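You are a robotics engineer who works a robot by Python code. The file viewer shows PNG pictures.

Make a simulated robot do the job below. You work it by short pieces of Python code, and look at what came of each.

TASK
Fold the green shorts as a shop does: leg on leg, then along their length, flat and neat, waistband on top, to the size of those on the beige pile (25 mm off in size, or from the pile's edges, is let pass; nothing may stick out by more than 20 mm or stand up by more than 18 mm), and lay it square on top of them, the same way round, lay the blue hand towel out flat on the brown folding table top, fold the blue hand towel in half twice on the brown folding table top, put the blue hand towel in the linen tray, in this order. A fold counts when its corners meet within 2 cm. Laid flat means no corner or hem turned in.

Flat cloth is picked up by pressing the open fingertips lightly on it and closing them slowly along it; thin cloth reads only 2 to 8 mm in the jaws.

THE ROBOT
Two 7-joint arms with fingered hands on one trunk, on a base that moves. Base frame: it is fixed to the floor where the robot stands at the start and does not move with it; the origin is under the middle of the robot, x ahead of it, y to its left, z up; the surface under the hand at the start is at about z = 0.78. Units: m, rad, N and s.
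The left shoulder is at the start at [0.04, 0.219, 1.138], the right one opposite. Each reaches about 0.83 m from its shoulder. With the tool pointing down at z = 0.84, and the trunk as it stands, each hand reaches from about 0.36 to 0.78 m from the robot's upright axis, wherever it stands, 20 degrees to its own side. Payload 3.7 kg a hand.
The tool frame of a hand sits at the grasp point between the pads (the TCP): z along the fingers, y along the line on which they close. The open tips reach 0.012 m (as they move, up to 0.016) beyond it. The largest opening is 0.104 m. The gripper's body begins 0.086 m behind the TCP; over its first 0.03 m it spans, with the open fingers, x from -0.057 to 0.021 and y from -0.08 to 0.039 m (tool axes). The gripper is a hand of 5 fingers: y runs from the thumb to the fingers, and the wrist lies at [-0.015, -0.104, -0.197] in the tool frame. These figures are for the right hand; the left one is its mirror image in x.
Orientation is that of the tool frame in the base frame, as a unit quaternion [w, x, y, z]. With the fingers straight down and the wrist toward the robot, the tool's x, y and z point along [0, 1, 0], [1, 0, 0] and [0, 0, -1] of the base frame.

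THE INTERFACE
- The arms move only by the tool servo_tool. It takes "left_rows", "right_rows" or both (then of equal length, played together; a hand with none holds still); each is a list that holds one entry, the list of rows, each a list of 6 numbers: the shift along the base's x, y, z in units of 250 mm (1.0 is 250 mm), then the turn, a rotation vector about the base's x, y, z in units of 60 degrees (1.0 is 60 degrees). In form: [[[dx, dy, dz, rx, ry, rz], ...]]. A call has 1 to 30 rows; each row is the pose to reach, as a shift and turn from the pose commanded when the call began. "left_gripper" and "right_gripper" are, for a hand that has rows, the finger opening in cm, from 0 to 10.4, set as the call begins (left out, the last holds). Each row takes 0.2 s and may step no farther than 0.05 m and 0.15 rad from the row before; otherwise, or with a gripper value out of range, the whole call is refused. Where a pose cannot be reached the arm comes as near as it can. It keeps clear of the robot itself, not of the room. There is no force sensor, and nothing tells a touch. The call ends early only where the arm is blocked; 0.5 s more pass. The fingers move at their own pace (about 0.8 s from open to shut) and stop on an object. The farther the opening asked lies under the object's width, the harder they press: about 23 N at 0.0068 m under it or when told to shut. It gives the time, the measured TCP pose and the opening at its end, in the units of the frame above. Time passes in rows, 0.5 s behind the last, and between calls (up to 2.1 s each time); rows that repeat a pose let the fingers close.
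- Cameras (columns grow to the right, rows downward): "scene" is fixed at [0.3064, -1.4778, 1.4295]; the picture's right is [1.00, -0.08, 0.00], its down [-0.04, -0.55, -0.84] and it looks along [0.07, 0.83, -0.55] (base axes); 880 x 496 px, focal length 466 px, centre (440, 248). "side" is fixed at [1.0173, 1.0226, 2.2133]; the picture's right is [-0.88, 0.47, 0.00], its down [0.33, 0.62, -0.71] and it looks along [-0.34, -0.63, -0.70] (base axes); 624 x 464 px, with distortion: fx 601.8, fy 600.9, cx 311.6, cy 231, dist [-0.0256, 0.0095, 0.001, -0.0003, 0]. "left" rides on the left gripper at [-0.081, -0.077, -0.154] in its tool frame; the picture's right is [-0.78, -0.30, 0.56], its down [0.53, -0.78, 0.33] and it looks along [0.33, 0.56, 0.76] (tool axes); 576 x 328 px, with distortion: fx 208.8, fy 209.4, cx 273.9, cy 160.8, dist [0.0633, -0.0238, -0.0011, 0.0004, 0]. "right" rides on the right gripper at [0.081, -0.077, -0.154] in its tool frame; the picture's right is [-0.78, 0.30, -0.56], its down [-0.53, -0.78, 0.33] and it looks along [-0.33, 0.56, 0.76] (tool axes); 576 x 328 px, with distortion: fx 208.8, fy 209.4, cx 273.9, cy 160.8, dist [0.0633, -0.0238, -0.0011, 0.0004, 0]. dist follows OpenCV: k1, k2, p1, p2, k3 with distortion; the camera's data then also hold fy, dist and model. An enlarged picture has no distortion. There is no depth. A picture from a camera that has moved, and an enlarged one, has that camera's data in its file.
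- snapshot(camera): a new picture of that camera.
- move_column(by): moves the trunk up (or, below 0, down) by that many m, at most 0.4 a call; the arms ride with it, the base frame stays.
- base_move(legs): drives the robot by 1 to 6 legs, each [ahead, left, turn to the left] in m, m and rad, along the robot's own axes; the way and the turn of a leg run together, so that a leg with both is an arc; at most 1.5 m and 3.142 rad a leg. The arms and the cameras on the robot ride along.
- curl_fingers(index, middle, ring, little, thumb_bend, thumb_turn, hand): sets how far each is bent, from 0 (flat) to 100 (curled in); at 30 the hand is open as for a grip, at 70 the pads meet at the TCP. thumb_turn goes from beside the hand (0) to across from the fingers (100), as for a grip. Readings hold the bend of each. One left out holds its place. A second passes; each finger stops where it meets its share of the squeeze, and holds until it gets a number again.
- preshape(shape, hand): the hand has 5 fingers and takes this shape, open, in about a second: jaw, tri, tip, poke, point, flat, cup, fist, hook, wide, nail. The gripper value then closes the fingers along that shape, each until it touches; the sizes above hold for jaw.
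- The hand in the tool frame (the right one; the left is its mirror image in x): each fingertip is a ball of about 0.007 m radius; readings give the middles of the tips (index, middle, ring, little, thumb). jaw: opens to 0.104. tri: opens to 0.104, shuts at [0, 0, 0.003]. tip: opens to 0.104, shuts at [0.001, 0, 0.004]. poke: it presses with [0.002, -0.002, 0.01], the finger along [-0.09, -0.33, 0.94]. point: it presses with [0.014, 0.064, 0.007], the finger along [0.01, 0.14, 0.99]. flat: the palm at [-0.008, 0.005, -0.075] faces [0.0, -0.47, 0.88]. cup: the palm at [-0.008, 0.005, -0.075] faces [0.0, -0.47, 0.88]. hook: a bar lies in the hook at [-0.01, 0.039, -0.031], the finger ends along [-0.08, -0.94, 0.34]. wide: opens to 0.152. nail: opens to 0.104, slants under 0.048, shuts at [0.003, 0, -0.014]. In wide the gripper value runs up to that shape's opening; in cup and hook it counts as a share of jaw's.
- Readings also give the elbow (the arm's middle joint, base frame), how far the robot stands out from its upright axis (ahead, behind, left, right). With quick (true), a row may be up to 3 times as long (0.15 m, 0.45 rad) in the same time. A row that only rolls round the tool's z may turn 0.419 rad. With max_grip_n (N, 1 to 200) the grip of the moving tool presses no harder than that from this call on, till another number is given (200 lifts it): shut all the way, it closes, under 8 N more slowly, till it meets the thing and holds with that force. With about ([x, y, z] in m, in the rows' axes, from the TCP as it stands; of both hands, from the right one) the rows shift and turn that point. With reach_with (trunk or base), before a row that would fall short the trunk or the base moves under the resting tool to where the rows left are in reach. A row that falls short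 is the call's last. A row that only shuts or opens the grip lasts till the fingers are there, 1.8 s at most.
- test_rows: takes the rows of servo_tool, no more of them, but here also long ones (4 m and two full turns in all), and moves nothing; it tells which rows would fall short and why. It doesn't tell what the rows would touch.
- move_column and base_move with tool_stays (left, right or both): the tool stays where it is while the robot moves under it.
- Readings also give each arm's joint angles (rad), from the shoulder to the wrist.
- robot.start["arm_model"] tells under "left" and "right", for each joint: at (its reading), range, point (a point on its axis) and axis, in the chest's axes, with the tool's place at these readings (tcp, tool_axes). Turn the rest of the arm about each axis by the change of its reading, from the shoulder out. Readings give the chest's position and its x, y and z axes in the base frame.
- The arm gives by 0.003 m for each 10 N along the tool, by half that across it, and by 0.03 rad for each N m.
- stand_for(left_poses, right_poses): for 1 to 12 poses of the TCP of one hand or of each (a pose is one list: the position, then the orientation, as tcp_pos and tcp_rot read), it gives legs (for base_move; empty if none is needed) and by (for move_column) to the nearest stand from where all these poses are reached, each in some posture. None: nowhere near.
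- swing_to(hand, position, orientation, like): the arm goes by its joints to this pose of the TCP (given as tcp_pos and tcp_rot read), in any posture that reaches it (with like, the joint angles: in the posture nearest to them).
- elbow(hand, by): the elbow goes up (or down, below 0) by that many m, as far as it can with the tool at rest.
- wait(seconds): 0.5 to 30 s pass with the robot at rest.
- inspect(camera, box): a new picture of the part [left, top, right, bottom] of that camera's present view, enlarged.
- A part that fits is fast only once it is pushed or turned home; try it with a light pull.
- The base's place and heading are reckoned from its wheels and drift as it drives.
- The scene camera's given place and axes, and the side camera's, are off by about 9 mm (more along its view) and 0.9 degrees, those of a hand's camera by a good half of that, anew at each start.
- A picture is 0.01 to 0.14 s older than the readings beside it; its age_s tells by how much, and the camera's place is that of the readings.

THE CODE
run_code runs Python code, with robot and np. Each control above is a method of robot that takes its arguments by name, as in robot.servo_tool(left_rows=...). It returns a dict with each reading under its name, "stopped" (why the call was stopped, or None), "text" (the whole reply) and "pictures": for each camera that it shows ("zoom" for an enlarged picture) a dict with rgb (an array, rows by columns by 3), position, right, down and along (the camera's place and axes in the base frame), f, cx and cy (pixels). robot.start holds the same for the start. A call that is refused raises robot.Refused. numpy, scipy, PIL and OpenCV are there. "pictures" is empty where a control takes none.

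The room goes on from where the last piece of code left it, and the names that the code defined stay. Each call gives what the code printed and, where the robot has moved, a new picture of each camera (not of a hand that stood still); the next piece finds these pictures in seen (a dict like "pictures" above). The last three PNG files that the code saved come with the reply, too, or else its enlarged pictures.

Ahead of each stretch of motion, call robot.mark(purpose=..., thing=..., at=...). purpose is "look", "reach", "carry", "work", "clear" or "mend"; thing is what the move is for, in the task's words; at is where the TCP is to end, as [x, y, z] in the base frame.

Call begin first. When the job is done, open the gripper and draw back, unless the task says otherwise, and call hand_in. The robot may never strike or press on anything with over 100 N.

Request:
begin()

```text
The code runs in /workdir/runs/start0.
time_s: 0.0
left_tcp_pos: [0.49, -0.0519, 1.0769]
left_tcp_rot: [-0.001, 0.707, 0.707, 0.0]
left_width: 0.1036
left_shape: jaw
left_bend: [30.0, 30.0, 30.0, 30.0, 30.0, 97.0]
left_fingertips: [[-0.0066, 0.0581, 0.003], [0.0104, 0.0596, 0.0033], [0.0277, 0.0597, -0.0004], [0.0427, 0.057, -0.0182], [-0.0002, -0.0583, 0.0019]]
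left_joint angles: [1.728, 0.143, -1.304, 1.627, -2.054, 1.766, -1.772]
left_elbow: [0.3525, 0.2465, 1.1907]
right_tcp_pos: [0.3139, -0.378, 1.1094]
right_tcp_rot: [-0.001, 0.707, 0.707, 0.0]
right_width: 0.1038
right_shape: jaw
right_bend: [30.0, 30.0, 30.0, 30.0, 30.0, 97.0]
right_fingertips: [[0.0054, 0.0573, 0.0025], [-0.0112, 0.0588, 0.0039], [-0.0278, 0.0593, -0.0006], [-0.0426, 0.0568, -0.0185], [0.0002, -0.059, 0.0018]]
right_joint angles: [0.195, 1.388, 0.688, 2.267, 1.59, -1.854, 0.6]
right_elbow: [0.0629, -0.5321, 1.098]
trunk travel left (down, up): [-0.375, 0.096]
robot x, y, heading: [-0.0019, -0.0019, 0.002]
stands out: [0.565, 0.36, 0.303, 0.606]
chest position: [0.0016, -0.0002, 1.138]
chest axes: [[1.0, 0.0, -0.0013], [0.0, 1.0, 0.0021], [0.0013, -0.0021, 1.0]]
at 0 s; pictures: scene, right, left, side
```

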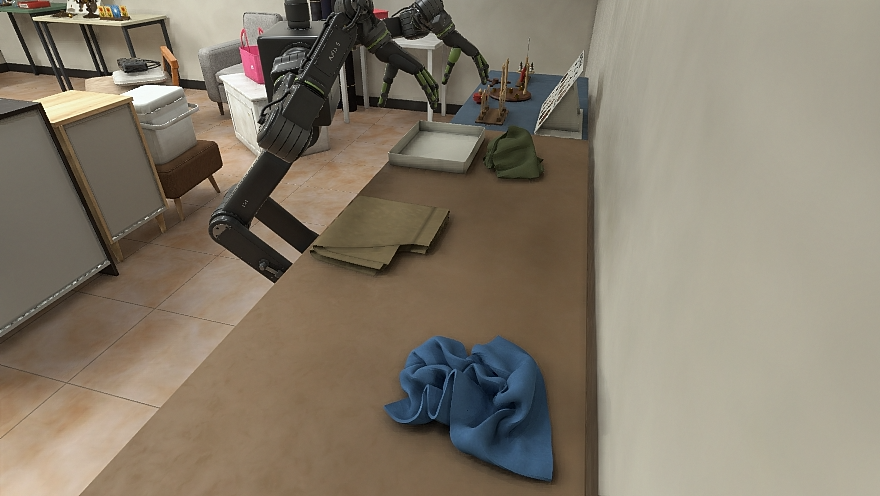

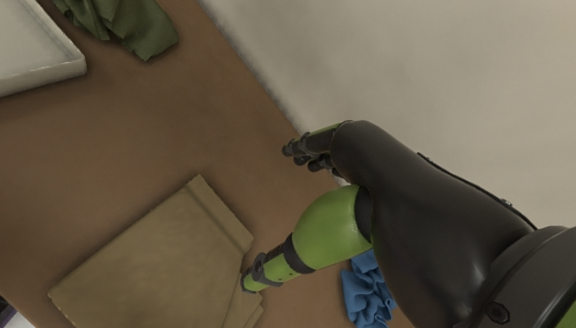

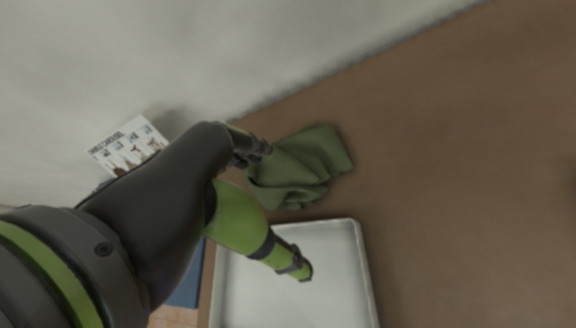

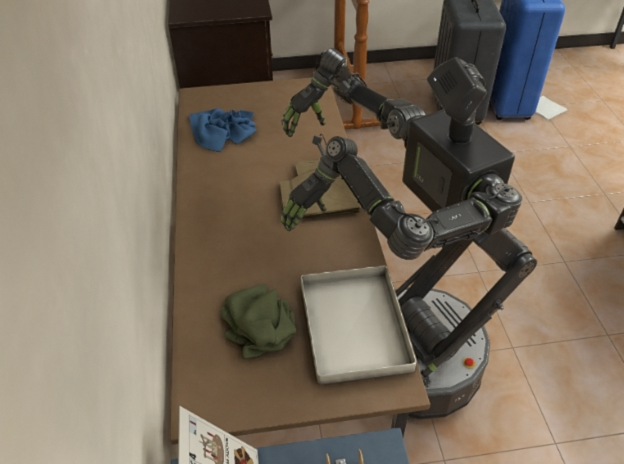

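```python
import numpy as np, cv2
from PIL import Image
S=robot.start
print(S.keys())
for k,v in S['pictures'].items():
    print(k,{a:(b if a!='rgb' else b.shape) for a,b in v.items()})
print(S['arm_model'])
def save(p,name):
    Image.fromarray(p['rgb'] if isinstance(p,dict) else p).save(name)
a=robot.inspect(camera='scene',box=[290,170,470,290]); save(a['pictures']['zoom'],'a.png')
print({k:(b if k!='rgb' else b.shape) for k,b in a['pictures']['zoom'].items()})
b=robot.inspect(camera='side',box=[200,260,330,370]); save(b['pictures']['zoom'],'b.png')
c=robot.inspect(camera='side',box=[260,140,380,235]); save(c['pictures']['zoom'],'c.png')
```

```text
dict_keys(['stopped', 'text', 'time_s', 'left_tcp_pos', 'left_tcp_rot', 'left_width', 'left_shape', 'left_bend', 'left_fingertips', 'left_joint angles', 'left_elbow', 'right_tcp_pos', 'right_tcp_rot', 'right_width', 'right_shape', 'right_bend', 'right_fingertips', 'right_joint angles', 'right_elbow', 'trunk travel left (down, up)', 'robot x, y, heading', 'stands out', 'chest position', 'chest axes', 'pictures', 'arm_model'])
scene {'position': array([ 0.3064, -1.4778,  1.4295]), 'right': array([ 0.9967, -0.0812,  0.    ]), 'down': array([-0.0445, -0.5463, -0.8364]), 'along': array([ 0.0679,  0.8336, -0.5481]), 'f': 465.6, 'cx': 440.0, 'cy': 248.0, 'age_s': 0.026, 'rgb': (496, 880, 3)}
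right {'position': array([ 0.2382, -0.2964,  1.262 ]), 'right': array([ 0.2962, -0.7772,  0.5552]), 'down': array([-0.7777, -0.5337, -0.3321]), 'along': array([ 0.5544, -0.3334, -0.7625]), 'f': 208.8, 'cx': 273.9, 'cy': 160.8, 'fy': 209.4, 'dist': array([ 0.0633, -0.0238, -0.0011,  0.0004,  0.    ]), 'model': 'radial', 'age_s': 0.054, 'rgb': (328, 576, 3)}
left {'position': array([ 0.4133, -0.1332,  1.2323]), 'right': array([-0.2962, -0.7763, -0.5565]), 'down': array([-0.7775,  0.5343, -0.3317]), 'along': array([ 0.5548,  0.3344, -0.7618]), 'f': 208.8, 'cx': 273.9, 'cy': 160.8, 'fy': 209.4, 'dist': array([ 0.0633, -0.0238, -0.0011,  0.0004,  0.    ]), 'model': 'radial', 'age_s': 0.037, 'rgb': (328, 576, 3)}
side {'position': array([1.0173, 1.0226, 2.2133]), 'right': array([-0.8808,  0.4735,  0.    ]), 'down': array([ 0.3322,  0.6179, -0.7126]), 'along': array([-0.3374, -0.6276, -0.7016]), 'f': 601.8, 'cx': 311.6, 'cy': 231.0, 'fy': 600.9, 'dist': array([-0.0256,  0.0095,  0.001 , -0.0003,  0.    ]), 'model': 'radial', 'age_s': 0.029, 'rgb': (464, 624, 3)}
{'left': {'at': [1.72718, 0.14242, -1.30324, 1.62612, -2.05338, 1.76558, -1.77186], 'range': [[-1.15192, 2.96706], [-0.40143, 2.56563], [-2.56563, 2.56563], [0.03491, 2.51327], [-2.86234, 2.86234], [-2.00713, 2.00713], [-3.00197, 3.00197]], 'point': [[0.0385, 0.153, 0.0003], [0.0385, 0.2215, 0.0002], [0.1315, 0.235, 0.0149], [0.3505, 0.2475, 0.0551], [0.3738, 0.1593, 0.0843], [0.3817, -0.0319, 0.1392], [0.4149, -0.032, 0.0953]], 'axis': [[0.0, -1.0, 0.0021], [-0.157, 0.002, 0.9876], [-0.9776, -0.1423, -0.1552], [0.1885, -0.2636, -0.946], [-0.0395, 0.9605, -0.2755], [0.7817, 0.2015, 0.5902], [-0.603, 0.0025, 0.7977]], 'slides': [False, False, False, False, False, False, False], 'tcp': [0.4864, -0.0475, -0.0579], 'tool_axes':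 [[0.0, 1.0, -0.0032], [1.0, 0.0, 0.0015], [0.0015, -0.0032, -1.0]]}, 'right': {'at': [0.19565, 1.38771, 0.68853, 2.26788, 1.59052, -1.85389, 0.59987], 'range': [[-1.15192, 2.96706], [-0.40143, 2.56563], [-2.56563, 2.56563], [0.03491, 2.51327], [-2.86234, 2.86234], [-2.00713, 2.00713], [-3.00197, 3.00197]], 'point': [[0.0385, -0.1483, 0.0009], [0.0385, -0.2168, 0.0011], [0.0419, -0.3104, -0.0157], [0.0625, -0.5311, -0.0396], [0.1147, -0.4967, 0.033], [0.2071, -0.3883, 0.1722], [0.2402, -0.3885, 0.1283]], 'axis': [[0.0, -1.0, 0.0021], [-0.9807, -0.0004, -0.1958], [0.0356, -0.9837, -0.1764], [-0.7717, -0.1393, 0.6205], [0.464, 0.5441, 0.6991], [0.4501, -0.8245, 0.343], [0.603, -0.0026, -0.7977]], 'slides': [False, False, False, False, False, False, False], 'tcp': [0.3118, -0.374, -0.0249], 'tool_axes': [[0.0003, 1.0, -0.0031], [1.0, -0.0003, 0.0015], [0.0015, -0.0031, -1.0]]}}
{'position': array([ 0.3064, -1.4778,  1.4295]), 'right': array([ 0.9967, -0.0812,  0.    ]), 'down': array([-0.0445, -0.5463, -0.8364]), 'along': array([ 0.0679,  0.8336, -0.5481]), 'f': 1924.6, 'cx': 688.0, 'cy': 322.4, 'age_s': 0.026, 'rgb': (496, 880, 3)}
at 0 s; pictures: a.png, b.png, c.png
```

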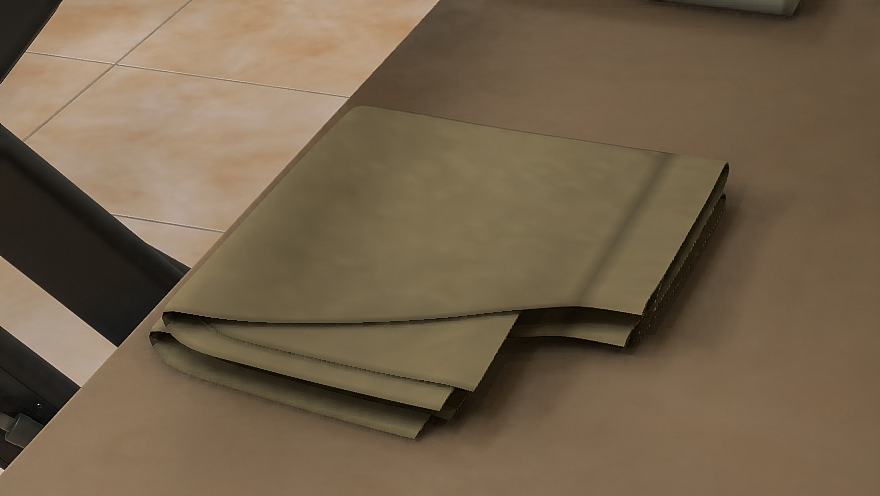

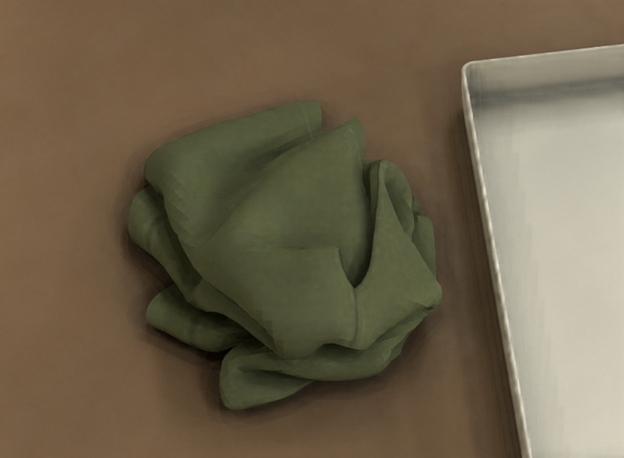

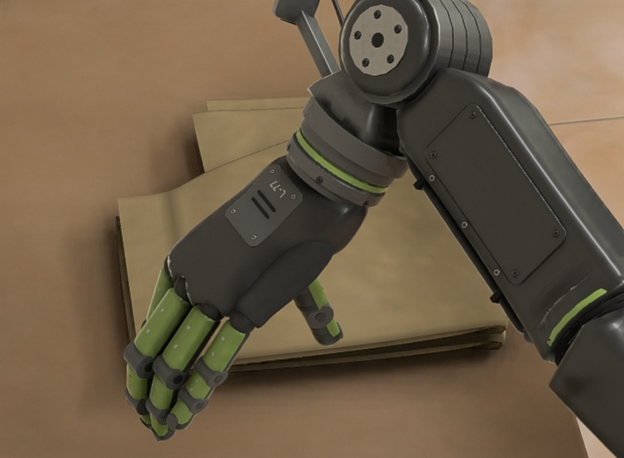

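```python
from scipy.spatial.transform import Rotation as Rot
def proj(p,P):
    P=np.atleast_2d(np.array(P,float))
    d=P-np.array(p['position'])
    x=d@np.array(p['right']);y=d@np.array(p['down']);z=d@np.array(p['along'])
    z=np.where(z>1e-6,z,np.nan)
    x=x/z;y=y/z
    if p.get('dist') is not None:
        k1,k2,p1,p2,k3=p['dist'];r2=x*x+y*y
        r2=np.where(r2<3.2,r2,np.nan)
        s=1+k1*r2+k2*r2*r2+k3*r2**3
        x,y=x*s+2*p1*x*y+p2*(r2+2*x*x), y*s+p1*(r2+2*y*y)+2*p2*x*y
    return np.stack([p['f']*x+p['cx'],p.get('fy',p['f'])*y+p['cy']],-1)
def ray(p,u,v):
    x=(u-p['cx'])/p['f'];y=(v-p['cy'])/p.get('fy',p['f'])
    if p.get('dist') is not None:
        q=cv2.undistortPoints(np.array([[[x,y]]],float),np.eye(3),np.array(p['dist'],float))[0,0];x,y=q
    d=x*np.array(p['right'])+y*np.array(p['down'])+np.array(p['along'])
    return np.array(p['position']),d/np.linalg.norm(d)
def onz(p,u,v,z=0.78):
    o,d=ray(p,u,v);return o+d*(z-o[2])/d[2]
def tri(*obs):
    A=np.zeros((3,3));b=np.zeros(3);rs=[]
    for p,u,v in obs:
        o,d=ray(p,u,v);M=np.eye(3)-np.outer(d,d);A+=M;b+=M@o;rs.append((o,M))
    X=np.linalg.solve(A,b)
    return X,[round(float(np.linalg.norm(M@(X-o))),4) for o,M in rs]
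def top(p,xr=(0.0,0.85),yr=(-1.1,0.55),z=0.78,res=0.0015,grid=0.1,gain=1.0):
    # picture: up=+x, left=+y
    xs=np.arange(xr[1],xr[0],-res);ys=np.arange(yr[1],yr[0],-res)
    X,Y=np.meshgrid(xs,ys,indexing='ij')
    uv=proj(p,np.stack([X.ravel(),Y.ravel(),np.full(X.size,z)],-1)).reshape(X.shape+(2,))
    uv=np.nan_to_num(uv,nan=-10).astype(np.float32)
    im=cv2.remap(p['rgb'],uv[...,0],uv[...,1],cv2.INTER_CUBIC)
    im=np.clip(im*gain,0,255).astype(np.uint8).copy()
    if grid:
        ov=im.copy()
        for x in np.arange(np.ceil(xr[0]/grid)*grid,xr[1],grid):
            r=int(round((xr[1]-x)/res));cv2.line(ov,(0,r),(im.shape[1],r),(255,255,255),1)
        for y in np.arange(np.ceil(yr[0]/grid)*grid,yr[1],grid):
            c=int(round((yr[1]-y)/res));cv2.line(ov,(c,0),(c,im.shape[0]),(255,255,255),1)
        im=cv2.addWeighted(ov,0.25,im,0.75,0)
        for x in np.arange(np.ceil(xr[0]/grid)*grid,xr[1],grid):
            r=int(round((xr[1]-x)/res));cv2.putText(im,'%.2f'%x,(2,r-2),0,0.4,(255,255,0),1)
        for y in np.arange(np.ceil(yr[0]/grid)*grid,yr[1],grid):
            c=int(round((yr[1]-y)/res));cv2.putText(im,'%.2f'%y,(c+2,12),0,0.4,(255,255,0),1)
    return im
P0=S['pictures']
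save(top(P0['scene'],xr=(-0.2,0.9),yr=(-1.3,0.6)),'a.png')
save(top(P0['side'],xr=(-0.2,0.9),yr=(-1.3,0.6)),'b.png')
save(np.vstack([top(P0['left'],xr=(-0.1,0.8),yr=(-1.3,0.6),res=0.002),top(P0['right'],xr=(-0.1,0.8),yr=(-1.3,0.6),res=0.002)]),'c.png')
```

```text
at 0 s; pictures: a.png, b.png, c.png
```

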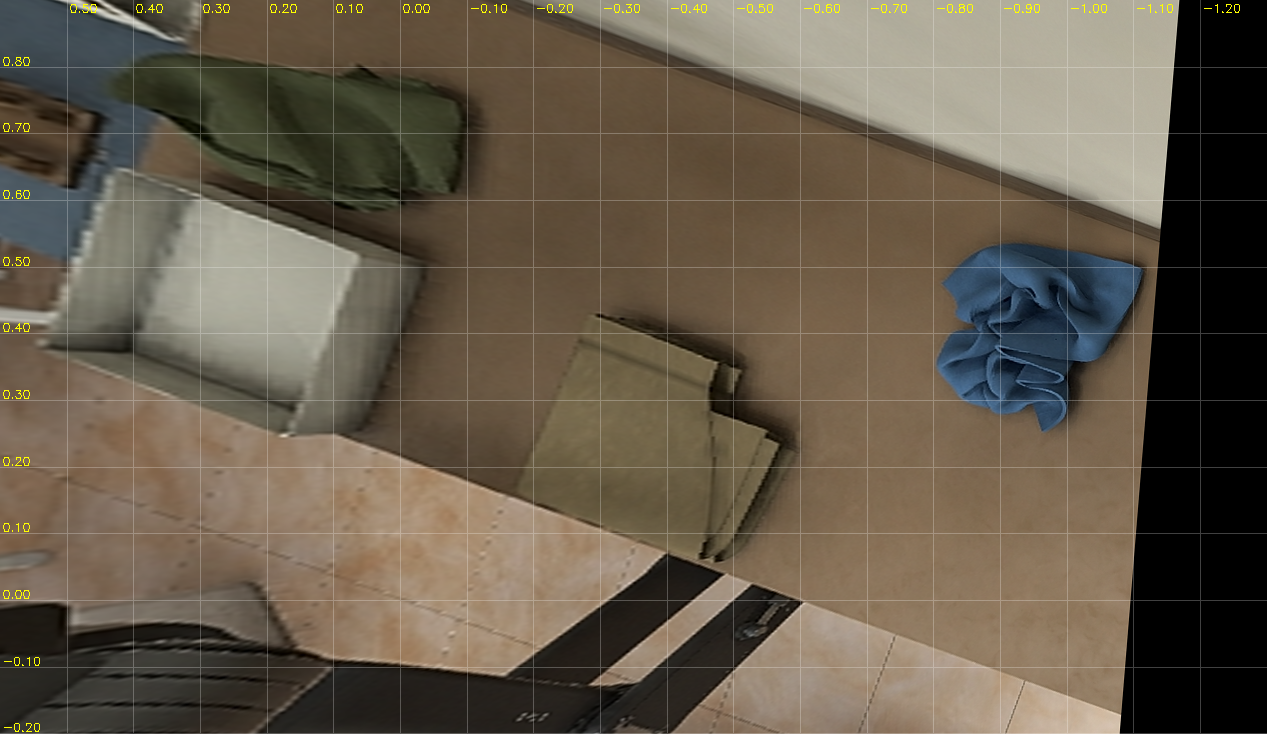

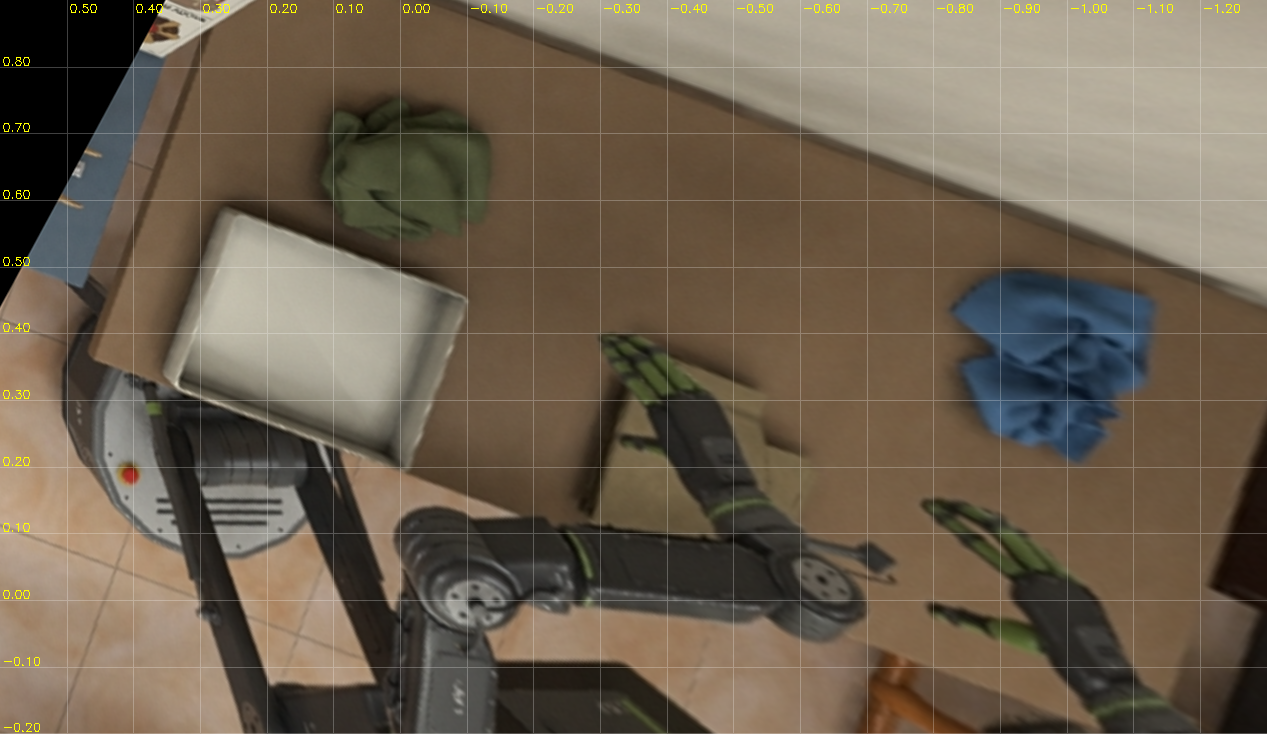

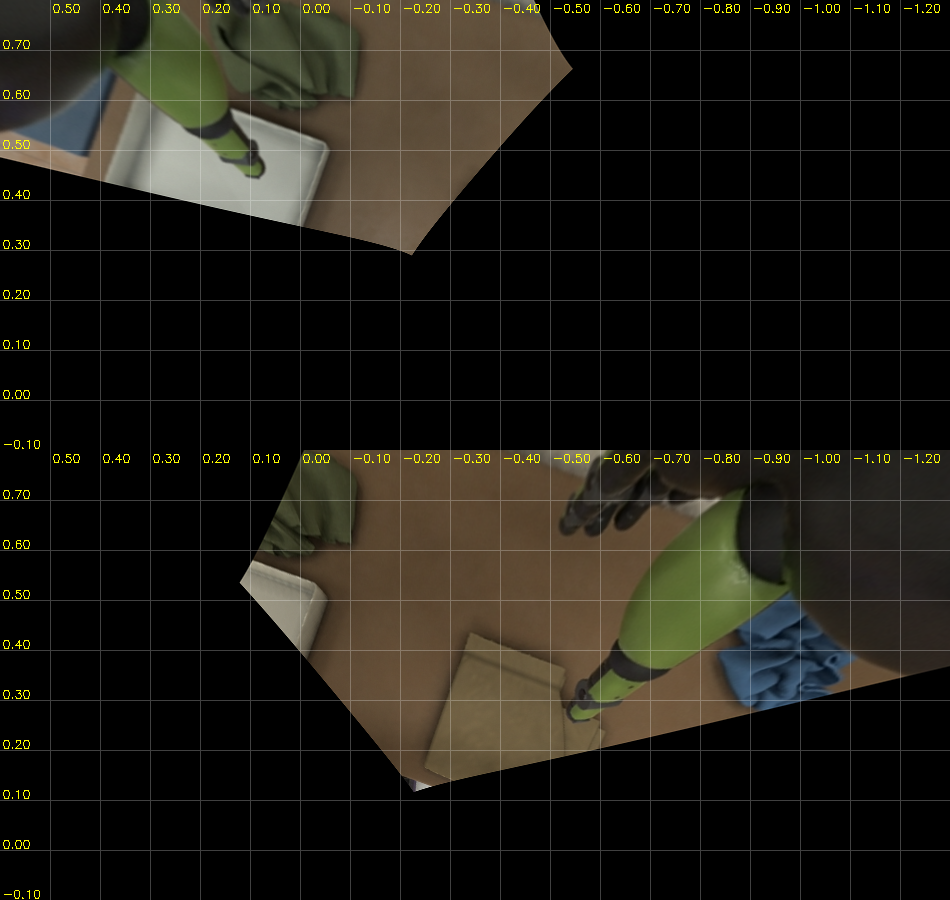

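```python
def zoom(cam,box,name=None,gain=1.0):
    p=robot.inspect(camera=cam,box=[int(b) for b in box])['pictures']['zoom']
    if name: save(np.clip(p['rgb']*gain,0,255).astype(np.uint8),name)
    return p
z1=zoom('scene',[460,115,570,190],'a.png',1.7)
z2=zoom('side',[208,278,312,362],'b.png',1.6)
z3=zoom('left',[220,110,380,220],'c.png',1.7)
```

```text
at 0 s; pictures: a.png, b.png, c.png
```

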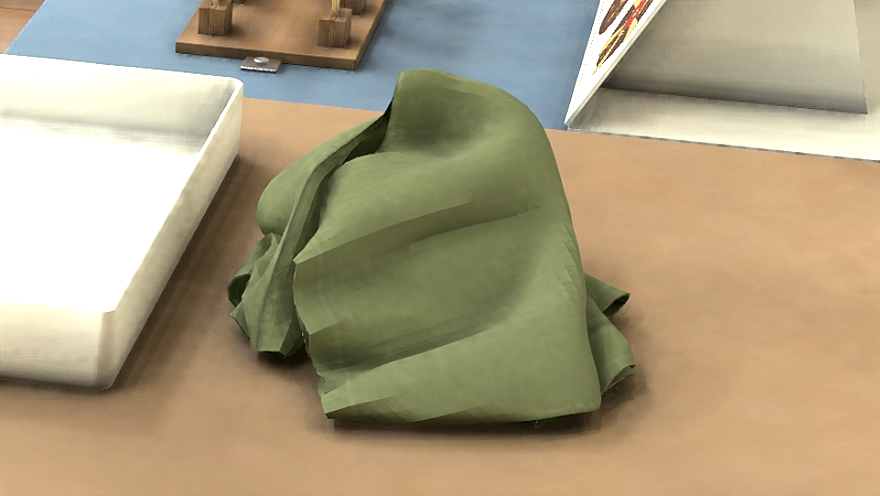

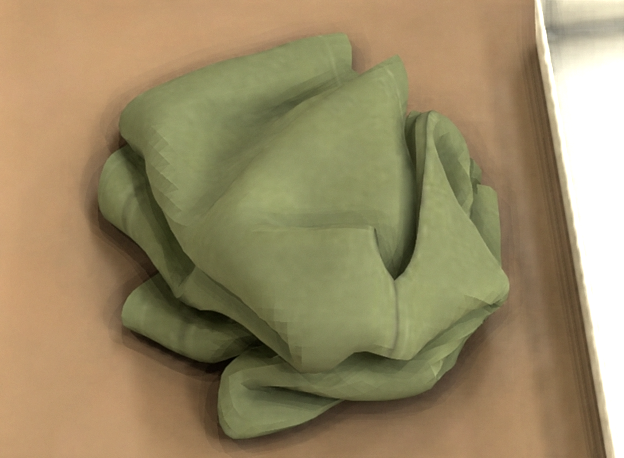

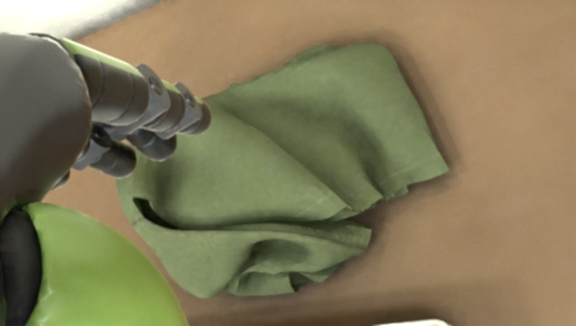

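```python
z4=zoom('right',[30,160,290,328],'a.png',1.5)
z5=zoom('scene',[370,320,570,490],'b.png',1.3)
z6=zoom('side',[172,85,276,165],'c.png',1.4)
```

```text
at 0 s; pictures: a.png, b.png, c.png
```

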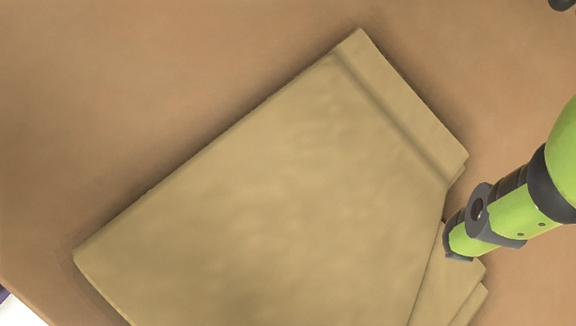

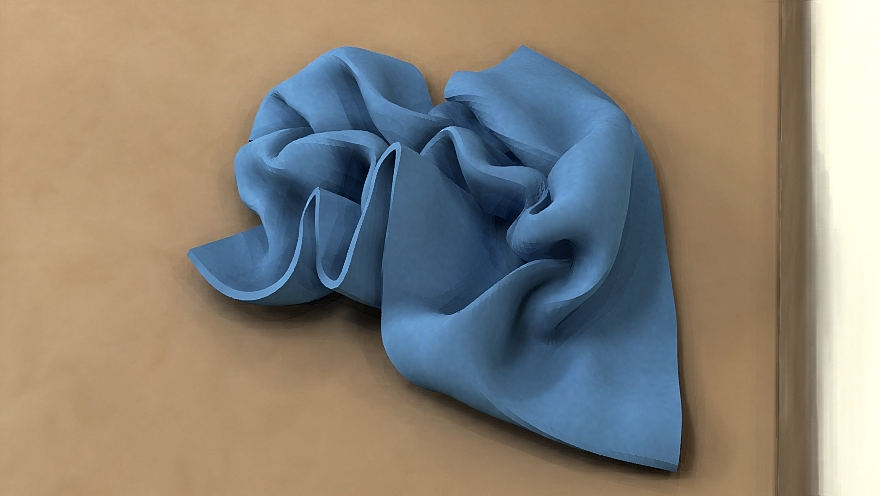

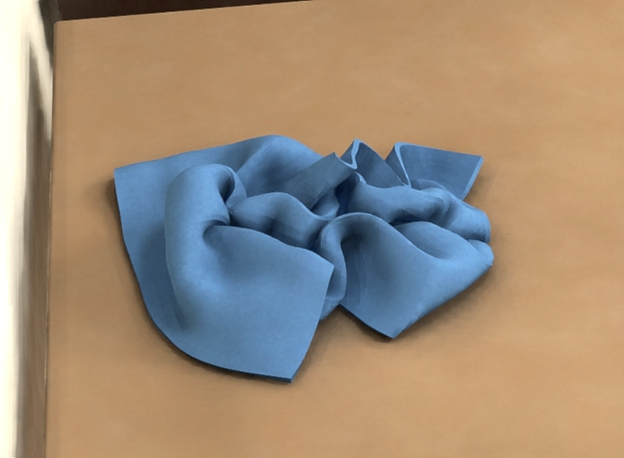

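```python
def Rq(q): return Rot.from_quat([q[1],q[2],q[3],q[0]])
def tips(st,h):
    return np.array(st[h+'_tcp_pos'])+Rq(st[h+'_tcp_rot']).apply(np.array(st[h+'_fingertips']))
def boxfor(cam,P,half,pics=None):
    p=(pics or P0)[cam];uv=proj(p,P).mean(0);H,W=p['rgb'].shape[:2]
    hw=half;hh=half*H/W
    l=int(np.clip(uv[0]-hw,0,W-2*hw));t=int(np.clip(uv[1]-hh,0,H-2*hh))
    return [l,t,int(l+2*hw),int(t+2*hh)]
def drawpts(p,P,gain=1.5,col=(255,0,0),r=3):
    im=np.clip(p['rgb']*gain,0,255).astype(np.uint8).copy()
    for i,(u,v) in enumerate(proj(p,P)):
        if np.isfinite(u): cv2.circle(im,(int(round(u)),int(round(v))),r,col,1);cv2.putText(im,str(i),(int(u)+4,int(v)-4),0,0.35,col,1)
    return im
TL=tips(S,'left');TR=tips(S,'right');T=np.vstack([TL,TR])
c1=zoom('scene',[365,30,511,112]);save(drawpts(c1,T),'a.png')
c2=zoom('side',[255,165,359,242]);save(drawpts(c2,T),'b.png')
c3=zoom('side',[255,75,359,152]);save(drawpts(c3,T),'c.png')
for c in (c1,c2,c3): print(proj(c,T).round(1).tolist())
```

```text
[[705.0, 331.4], [702.6, 323.3], [697.9, 307.1], [689.8, 263.6], [470.5, 330.3], [388.1, 457.5], [394.6, 473.6], [398.6, 474.7], [394.1, 438.9], [89.9, 466.3]]
[[123.7, 366.9], [137.0, 391.4], [153.3, 409.3], [172.1, 399.8], [354.1, 291.2], [164.2, -158.5], [147.8, -171.9], [132.7, -195.0], [123.3, -238.9], [355.1, -225.9]]
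[[124.4, 901.1], [137.7, 925.5], [153.9, 943.3], [172.6, 933.8], [353.9, 825.7], [164.7, 377.9], [148.4, 364.6], [133.4, 341.6], [124.0, 297.9], [354.8, 310.9]]
at 0 s; pictures: a.png, b.png, c.png
```

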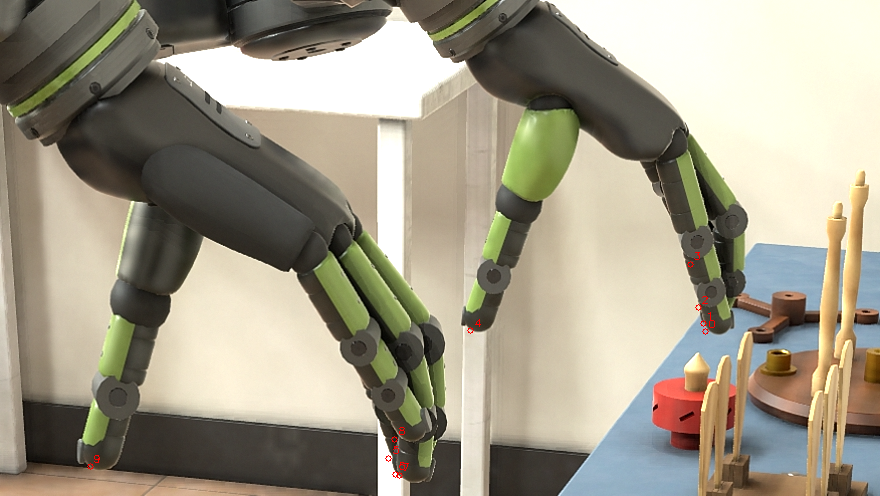

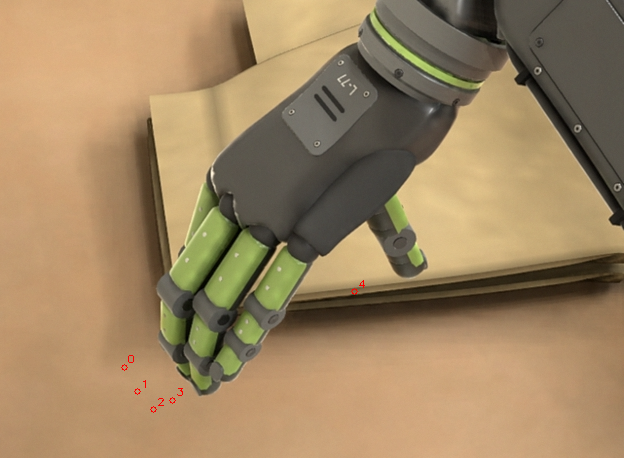

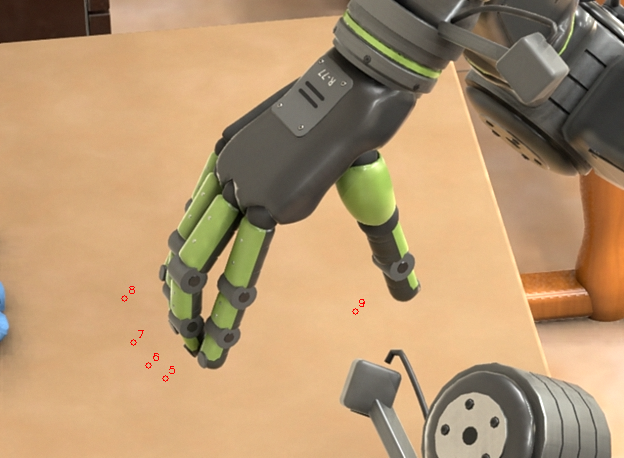

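```python
from scipy.optimize import least_squares
za=a['pictures']['zoom'];zc=c if isinstance(c,dict) and 'rgb' in c else None
zc=zoom('side',[260,140,380,235])
hr=zoom('right',[215,125,355,305]);hl=zoom('left',[205,120,345,300])
save(drawpts(hr,TR),'a.png');save(drawpts(hl,TL),'b.png')
print(proj(hr,TR).round(1),proj(hl,TL).round(1))
t1=zoom('scene',[375,105,521,187]);save(t1,'c.png')
```

```text
[[289.9  45.8]
 [310.8  60.5]
 [336.7  72.5]
 [376.8  79.7]
 [224.  270.7]] [[268.9  53.3]
 [246.5  67.6]
 [221.   81. ]
 [181.6  88.5]
 [332.8 274.4]]
at 0 s; pictures: a.png, b.png, c.png
```

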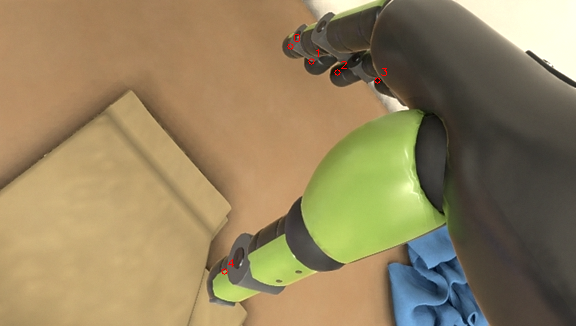

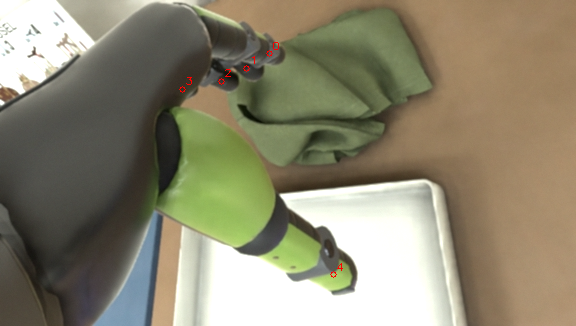

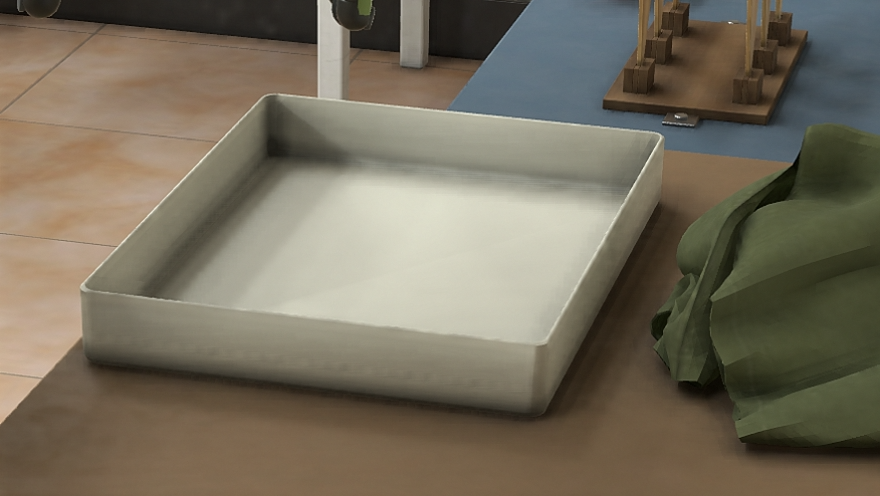

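```python
t2=zoom('side',[275,255,455,390]);save(t2,'a.png')
t3=zoom('side',[150,60,390,240]);save(t3,'b.png')
t4=zoom('right',[0,0,190,108]);save(np.clip(t4['rgb']*1.5,0,255).astype(np.uint8),'c.png')
```

```text
at 0 s; pictures: a.png, b.png, c.png
```

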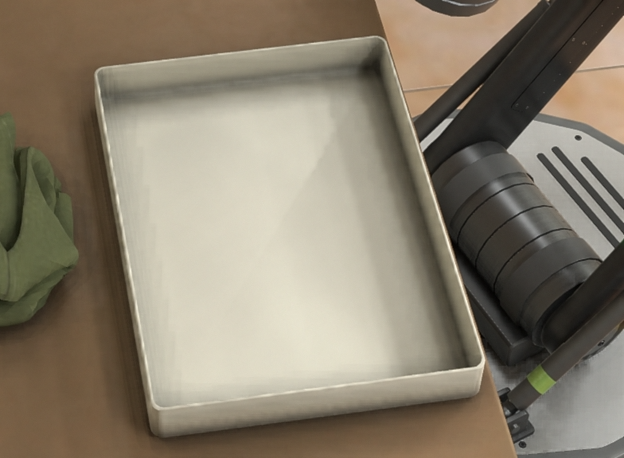

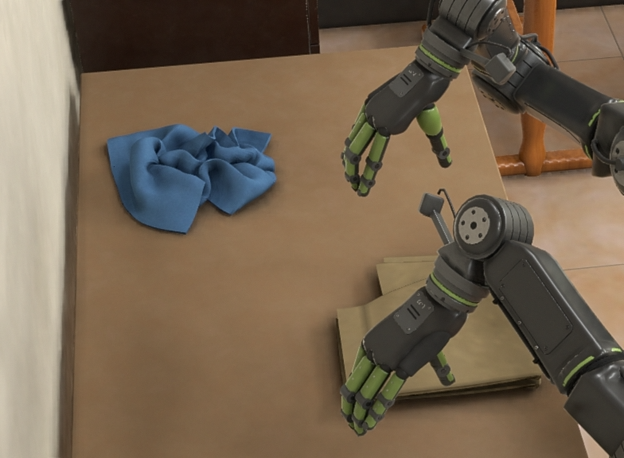

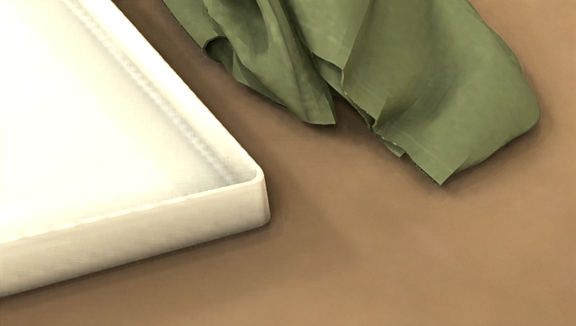

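```python
CAMS=['scene','side','left','right']
CORR={k:np.zeros(6) for k in CAMS}
def fix(p,cam,c=None):
    c=CORR[cam] if c is None else c
    q=dict(p);M=np.stack([p['right'],p['down'],p['along']],1).astype(float)
    U,_,Vt=np.linalg.svd(M);M=U@Vt
    q['position']=np.array(p['position'])+M@c[:3]
    M2=M@Rot.from_rotvec(c[3:]).as_matrix()
    q['right'],q['down'],q['along']=M2.T
    return q
OBS=[] # cam, raw pic, u,v, id or xyz, sigma (px of that pic)
def ob(cam,p,u,v,pt,s=2.5): OBS.append((cam,{k:w for k,w in p.items() if k!='rgb'},u,v,pt,s))
ob('scene',c1,478,318,TL[4]);ob('scene',c1,100,453,TR[4]);ob('scene',c1,717,319,TL[0]);ob('scene',c1,413,465,TR[2],4)
ob('side',c2,410,264,TL[4],3);ob('side',c2,204,381,TL[2],3);ob('side',c3,404,287,TR[4],3);ob('side',c3,211,354,TR[0],3)
ob('right',hr,293,47,TR[0],2);ob('right',hr,314,63,TR[1],2);ob('right',hr,340,76,TR[2],2);ob('right',hr,226,283,TR[4],5)
ob('left',hl,274,54,TL[0],2);ob('left',hl,252,69,TL[1],2);ob('left',hl,227,81,TL[2],2);ob('left',hl,337,275,TL[4],5)
ob('scene',z5,677,463,'tA');ob('scene',z5,190,251,'tB');ob('scene',z5,526,47,'tC')
ob('side',z6,115,169,'tA');ob('side',z6,483,155,'tB');ob('side',z6,291,378,'tC')
ob('scene',za,728,162,'pW1');ob('right',z4,360,27,'pW1',1.5)
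ob('scene',za,645,315,'pW2');ob('right',z4,469,154,'pW2',1.5);ob('side',c2,150,96,'pW2')
ob('scene',za,475,391,'pL');ob('right',z4,486,268,'pL',1.5);ob('side',zc,192,114,'pL')
ob('scene',z1,326,417,'h1',3);ob('side',z2,349,35,'h1',4);ob('left',z3,448,172,'h1');ob('right',t4,440,185,'h1')
ob('scene',t1,543,344,'y1',3);ob('side',t2,97,69,'y1');ob('right',t4,261,176,'y1');ob('left',hl,438,183,'y1')
ob('scene',t1,83,289,'y2',3);ob('side',t2,384,38,'y2')
ob('scene',t1,267,96,'y3',3);ob('side',t2,483,363,'y3')
ob('scene',t1,661,134,'y4',3);ob('side',t2,153,407,'y4')
PTS={}
def bundle():
    ids=sorted({o[4] for o in OBS if isinstance(o[4],str)})
    X0=[tri(*[(fix(o[1],o[0]),o[2],o[3]) for o in OBS if isinstance(o[4],str) and o[4]==i])[0] for i in ids]
    def f(x):
        r=[]
        for o in OBS:
            ci=CAMS.index(o[0]);P=x[24+3*ids.index(o[4]):][:3] if isinstance(o[4],str) else o[4]
            r+=list((proj(fix(o[1],o[0],x[6*ci:6*ci+6]),P)[0]-[o[2],o[3]])/o[5])
        for ci in range(4):
            k=1 if ci<2 else 0.55
            r+=list(x[6*ci:6*ci+3]/(np.array([0.006,0.006,0.012])*k))+list(x[6*ci+3:6*ci+6]/(0.011*k))
        return np.array(r)
    s=least_squares(f,np.concatenate([CORR[k] for k in CAMS]+X0),loss='soft_l1')
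    for ci,k in enumerate(CAMS): CORR[k]=s.x[6*ci:6*ci+6]
    for j,i in enumerate(ids): PTS[i]=s.x[24+3*j:27+3*j]
    return f(s.x)
r=bundle()
for o,e in zip(OBS,r[:2*len(OBS)].reshape(-1,2)): print(o[0],o[4] if isinstance(o[4],str) else 'tip',e.round(1))
for k in CAMS: print(k,CORR[k].round(4))
for k,v in PTS.items(): print(k,v.round(4))
```

```text
scene tip [0.9 0. ]
scene tip [-0.5 -0.1]
scene tip [-0.2  0.7]
scene tip [-0.6 -0.4]
side tip [-1.8  0.1]
side tip [0.5 0.3]
side tip [-0.1 -0.2]
side tip [1.2 0. ]
right tip [0.1 0.3]
right tip [ 0.1 -0.2]
right tip [ 0.3 -0.6]
right tip [-0.1 -0.8]
left tip [0.  0.2]
left tip [-0.2 -0.3]
left tip [-0.4  0.4]
left tip [ 0.4 -0.3]
scene tA [0.3 0. ]
scene tB [0.1 0. ]
scene tC [-0.7 -0.1]
side tA [ 0.4 -0. ]
side tB [ 0.1 -0. ]
side tC [-0.7  0.1]
scene pW1 [ 0.2 -0.1]
right pW1 [-0.1  0.1]
scene pW2 [-0.1 -0.1]
right pW2 [-0.2  0.2]
side pW2 [-0.4  0. ]
scene pL [0.7 0.1]
right pL [-0.2  0.1]
side pL [ 0.5 -0.4]
scene h1 [-0.1 -0.4]
side h1 [-1.8  0.6]
left h1 [ 1.2 -0.2]
right h1 [-0.8 -0. ]
scene y1 [-0.4 -0.1]
side y1 [-0.1 -0.1]
right y1 [0.3 0.4]
left y1 [-2.3  0. ]
scene y2 [0.1 0. ]
side y2 [ 0.1 -0. ]
scene y3 [0.3 0.1]
side y3 [ 0.2 -0.1]
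scene y4 [0.4 0.1]
side y4 [ 0.4 -0.1]
scene [-0.0066 -0.0032  0.0091 -0.004   0.0035 -0.006 ]
side [-0.0011  0.0028 -0.0093 -0.0059 -0.0136  0.0021]
left [-0.0027 -0.0002 -0.0016  0.0012 -0.0006 -0.0003]
right [-0.0006 -0.0023  0.0039 -0.0053 -0.0042 -0.0042]
h1 [ 0.6026 -0.1068  0.7874]
pL [ 0.258  -0.5848  0.8006]
pW1 [ 0.4238 -0.3376  0.8052]
pW2 [ 0.3563 -0.5171  0.803 ]
tA [ 0.4937 -1.1095  0.7871]
tB [ 0.2548 -0.977   0.8002]
tC [ 0.4733 -0.816   0.7831]
y1 [ 0.5005 -0.0586  0.8251]
y2 [0.2526 0.0332 0.8257]
y3 [0.3708 0.3612 0.8257]
y4 [0.62   0.2725 0.8252]
at 0 s; pictures: none, as the robot has not moved
```

```python
TH=np.radians(-19.8)
U=np.array([np.cos(TH),np.sin(TH),0]);V=np.array([-np.sin(TH),np.cos(TH),0]);Z=np.array([0,0,1.])
RT=np.stack([U,V,Z],1)
def W(u,v=None,z=None):
    p=np.array(u,float) if v is None else np.array([u,v,z],float)
    return p@RT.T
def Tb(p): return np.array(p,float)@RT
def Zm(cam,box,name=None,gain=1.0): return fix(zoom(cam,box,name,gain),cam)
def snap(cam): return fix(robot.snapshot(camera=cam)['pictures'][cam],cam)
def onT(p,u,v,z=0.78): return Tb(onz(p,u,v,z))
def triT(*o):
    X,e=tri(*o);return Tb(X).round(4),e
def gridT(ur,vr,z,res):
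    us=np.arange(ur[1],ur[0],-res);vs=np.arange(vr[1],vr[0],-res)
    A,B=np.meshgrid(us,vs,indexing='ij')
    return W(np.stack([A.ravel(),B.ravel(),np.full(A.size,z)],-1)),A.shape
def addgrid(im,ur,vr,res,grid):
    ov=im.copy()
    for x in np.arange(np.ceil(ur[0]/grid)*grid,ur[1],grid):
        r=int(round((ur[1]-x)/res));cv2.line(ov,(0,r),(im.shape[1],r),(255,255,255),1)
    for y in np.arange(np.ceil(vr[0]/grid)*grid,vr[1],grid):
        c=int(round((vr[1]-y)/res));cv2.line(ov,(c,0),(c,im.shape[0]),(255,255,255),1)
    im=cv2.addWeighted(ov,0.2,im,0.8,0)
    for x in np.arange(np.ceil(ur[0]/grid)*grid,ur[1],grid):
        r=int(round((ur[1]-x)/res));cv2.putText(im,'%.2f'%x,(2,r-2),0,0.4,(255,255,0),1)
    for y in np.arange(np.ceil(vr[0]/grid)*grid,vr[1],grid):
        c=int(round((vr[1]-y)/res));cv2.putText(im,'%.2f'%y,(c+2,12),0,0.4,(255,255,0),1)
    return im
def topT(cam,ur=(0.15,0.95),vr=(-1.2,0.6),z=0.78,res=0.0015,grid=0.1,gain=1.4,name=None,tiles=1):
    P,sh=gridT(ur,vr,z,res)
    base=snap(cam);H,Wd=base['rgb'].shape[:2]
    uv=proj(base,P)
    def rm(p):
        q=np.nan_to_num(proj(p,P).reshape(sh+(2,)),nan=-10).astype(np.float32)
        ok=(q[...,0]>1)&(q[...,0]<p['rgb'].shape[1]-2)&(q[...,1]>1)&(q[...,1]<p['rgb'].shape[0]-2)
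        return cv2.remap(p['rgb'],q[...,0]-0.5,q[...,1]-0.5,cv2.INTER_CUBIC),ok
    im,_=rm(base)
    if tiles:
        ok=np.isfinite(uv[:,0])&(uv[:,0]>=0)&(uv[:,0]<Wd)&(uv[:,1]>=0)&(uv[:,1]<H)
        if ok.any():
            lo=uv[ok].min(0);hi=uv[ok].max(0)
            for i in range(tiles):
                for j in range(tiles):
                    l=lo+(hi-lo)*[i/tiles,j/tiles]-4;h=lo+(hi-lo)*[(i+1)/tiles,(j+1)/tiles]+4
                    try: p=Zm(cam,[max(0,l[0]),max(0,l[1]),min(Wd,h[0]),min(H,h[1])])
                    except Exception as e: print(e);continue
                    m,k=rm(p);im[k]=m[k]
    im=np.clip(im*gain,0,255).astype(np.uint8)
    if grid: im=addgrid(im,ur,vr,res,grid)
    if name: save(im,name)
    return im
topT('side',name='a.png',tiles=2)
topT('scene',ur=(0.15,0.55),vr=(-0.55,-0.05),z=0.803,res=0.0006,grid=0.05,name='b.png')
topT('right',ur=(0.15,0.55),vr=(-0.55,-0.05),z=0.803,res=0.0006,grid=0.05,name='c.png')
for k,v in PTS.items(): print(k,Tb(v).round(4))
```

```text
h1 [0.6032 0.1036 0.7874]
pL [ 0.4409 -0.4629  0.8006]
pW1 [ 0.5131 -0.1741  0.8052]
pW2 [ 0.5104 -0.3659  0.803 ]
tA [ 0.8404 -0.8767  0.7871]
tB [ 0.5707 -0.8329  0.8002]
tC [ 0.7218 -0.6074  0.7831]
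y1 [0.4907 0.1144 0.8251]
y2 [0.2264 0.1169 0.8257]
y3 [0.2265 0.4654 0.8257]
y4 [0.491  0.4664 0.8252]
at 0 s; pictures: a.png, b.png, c.png
```

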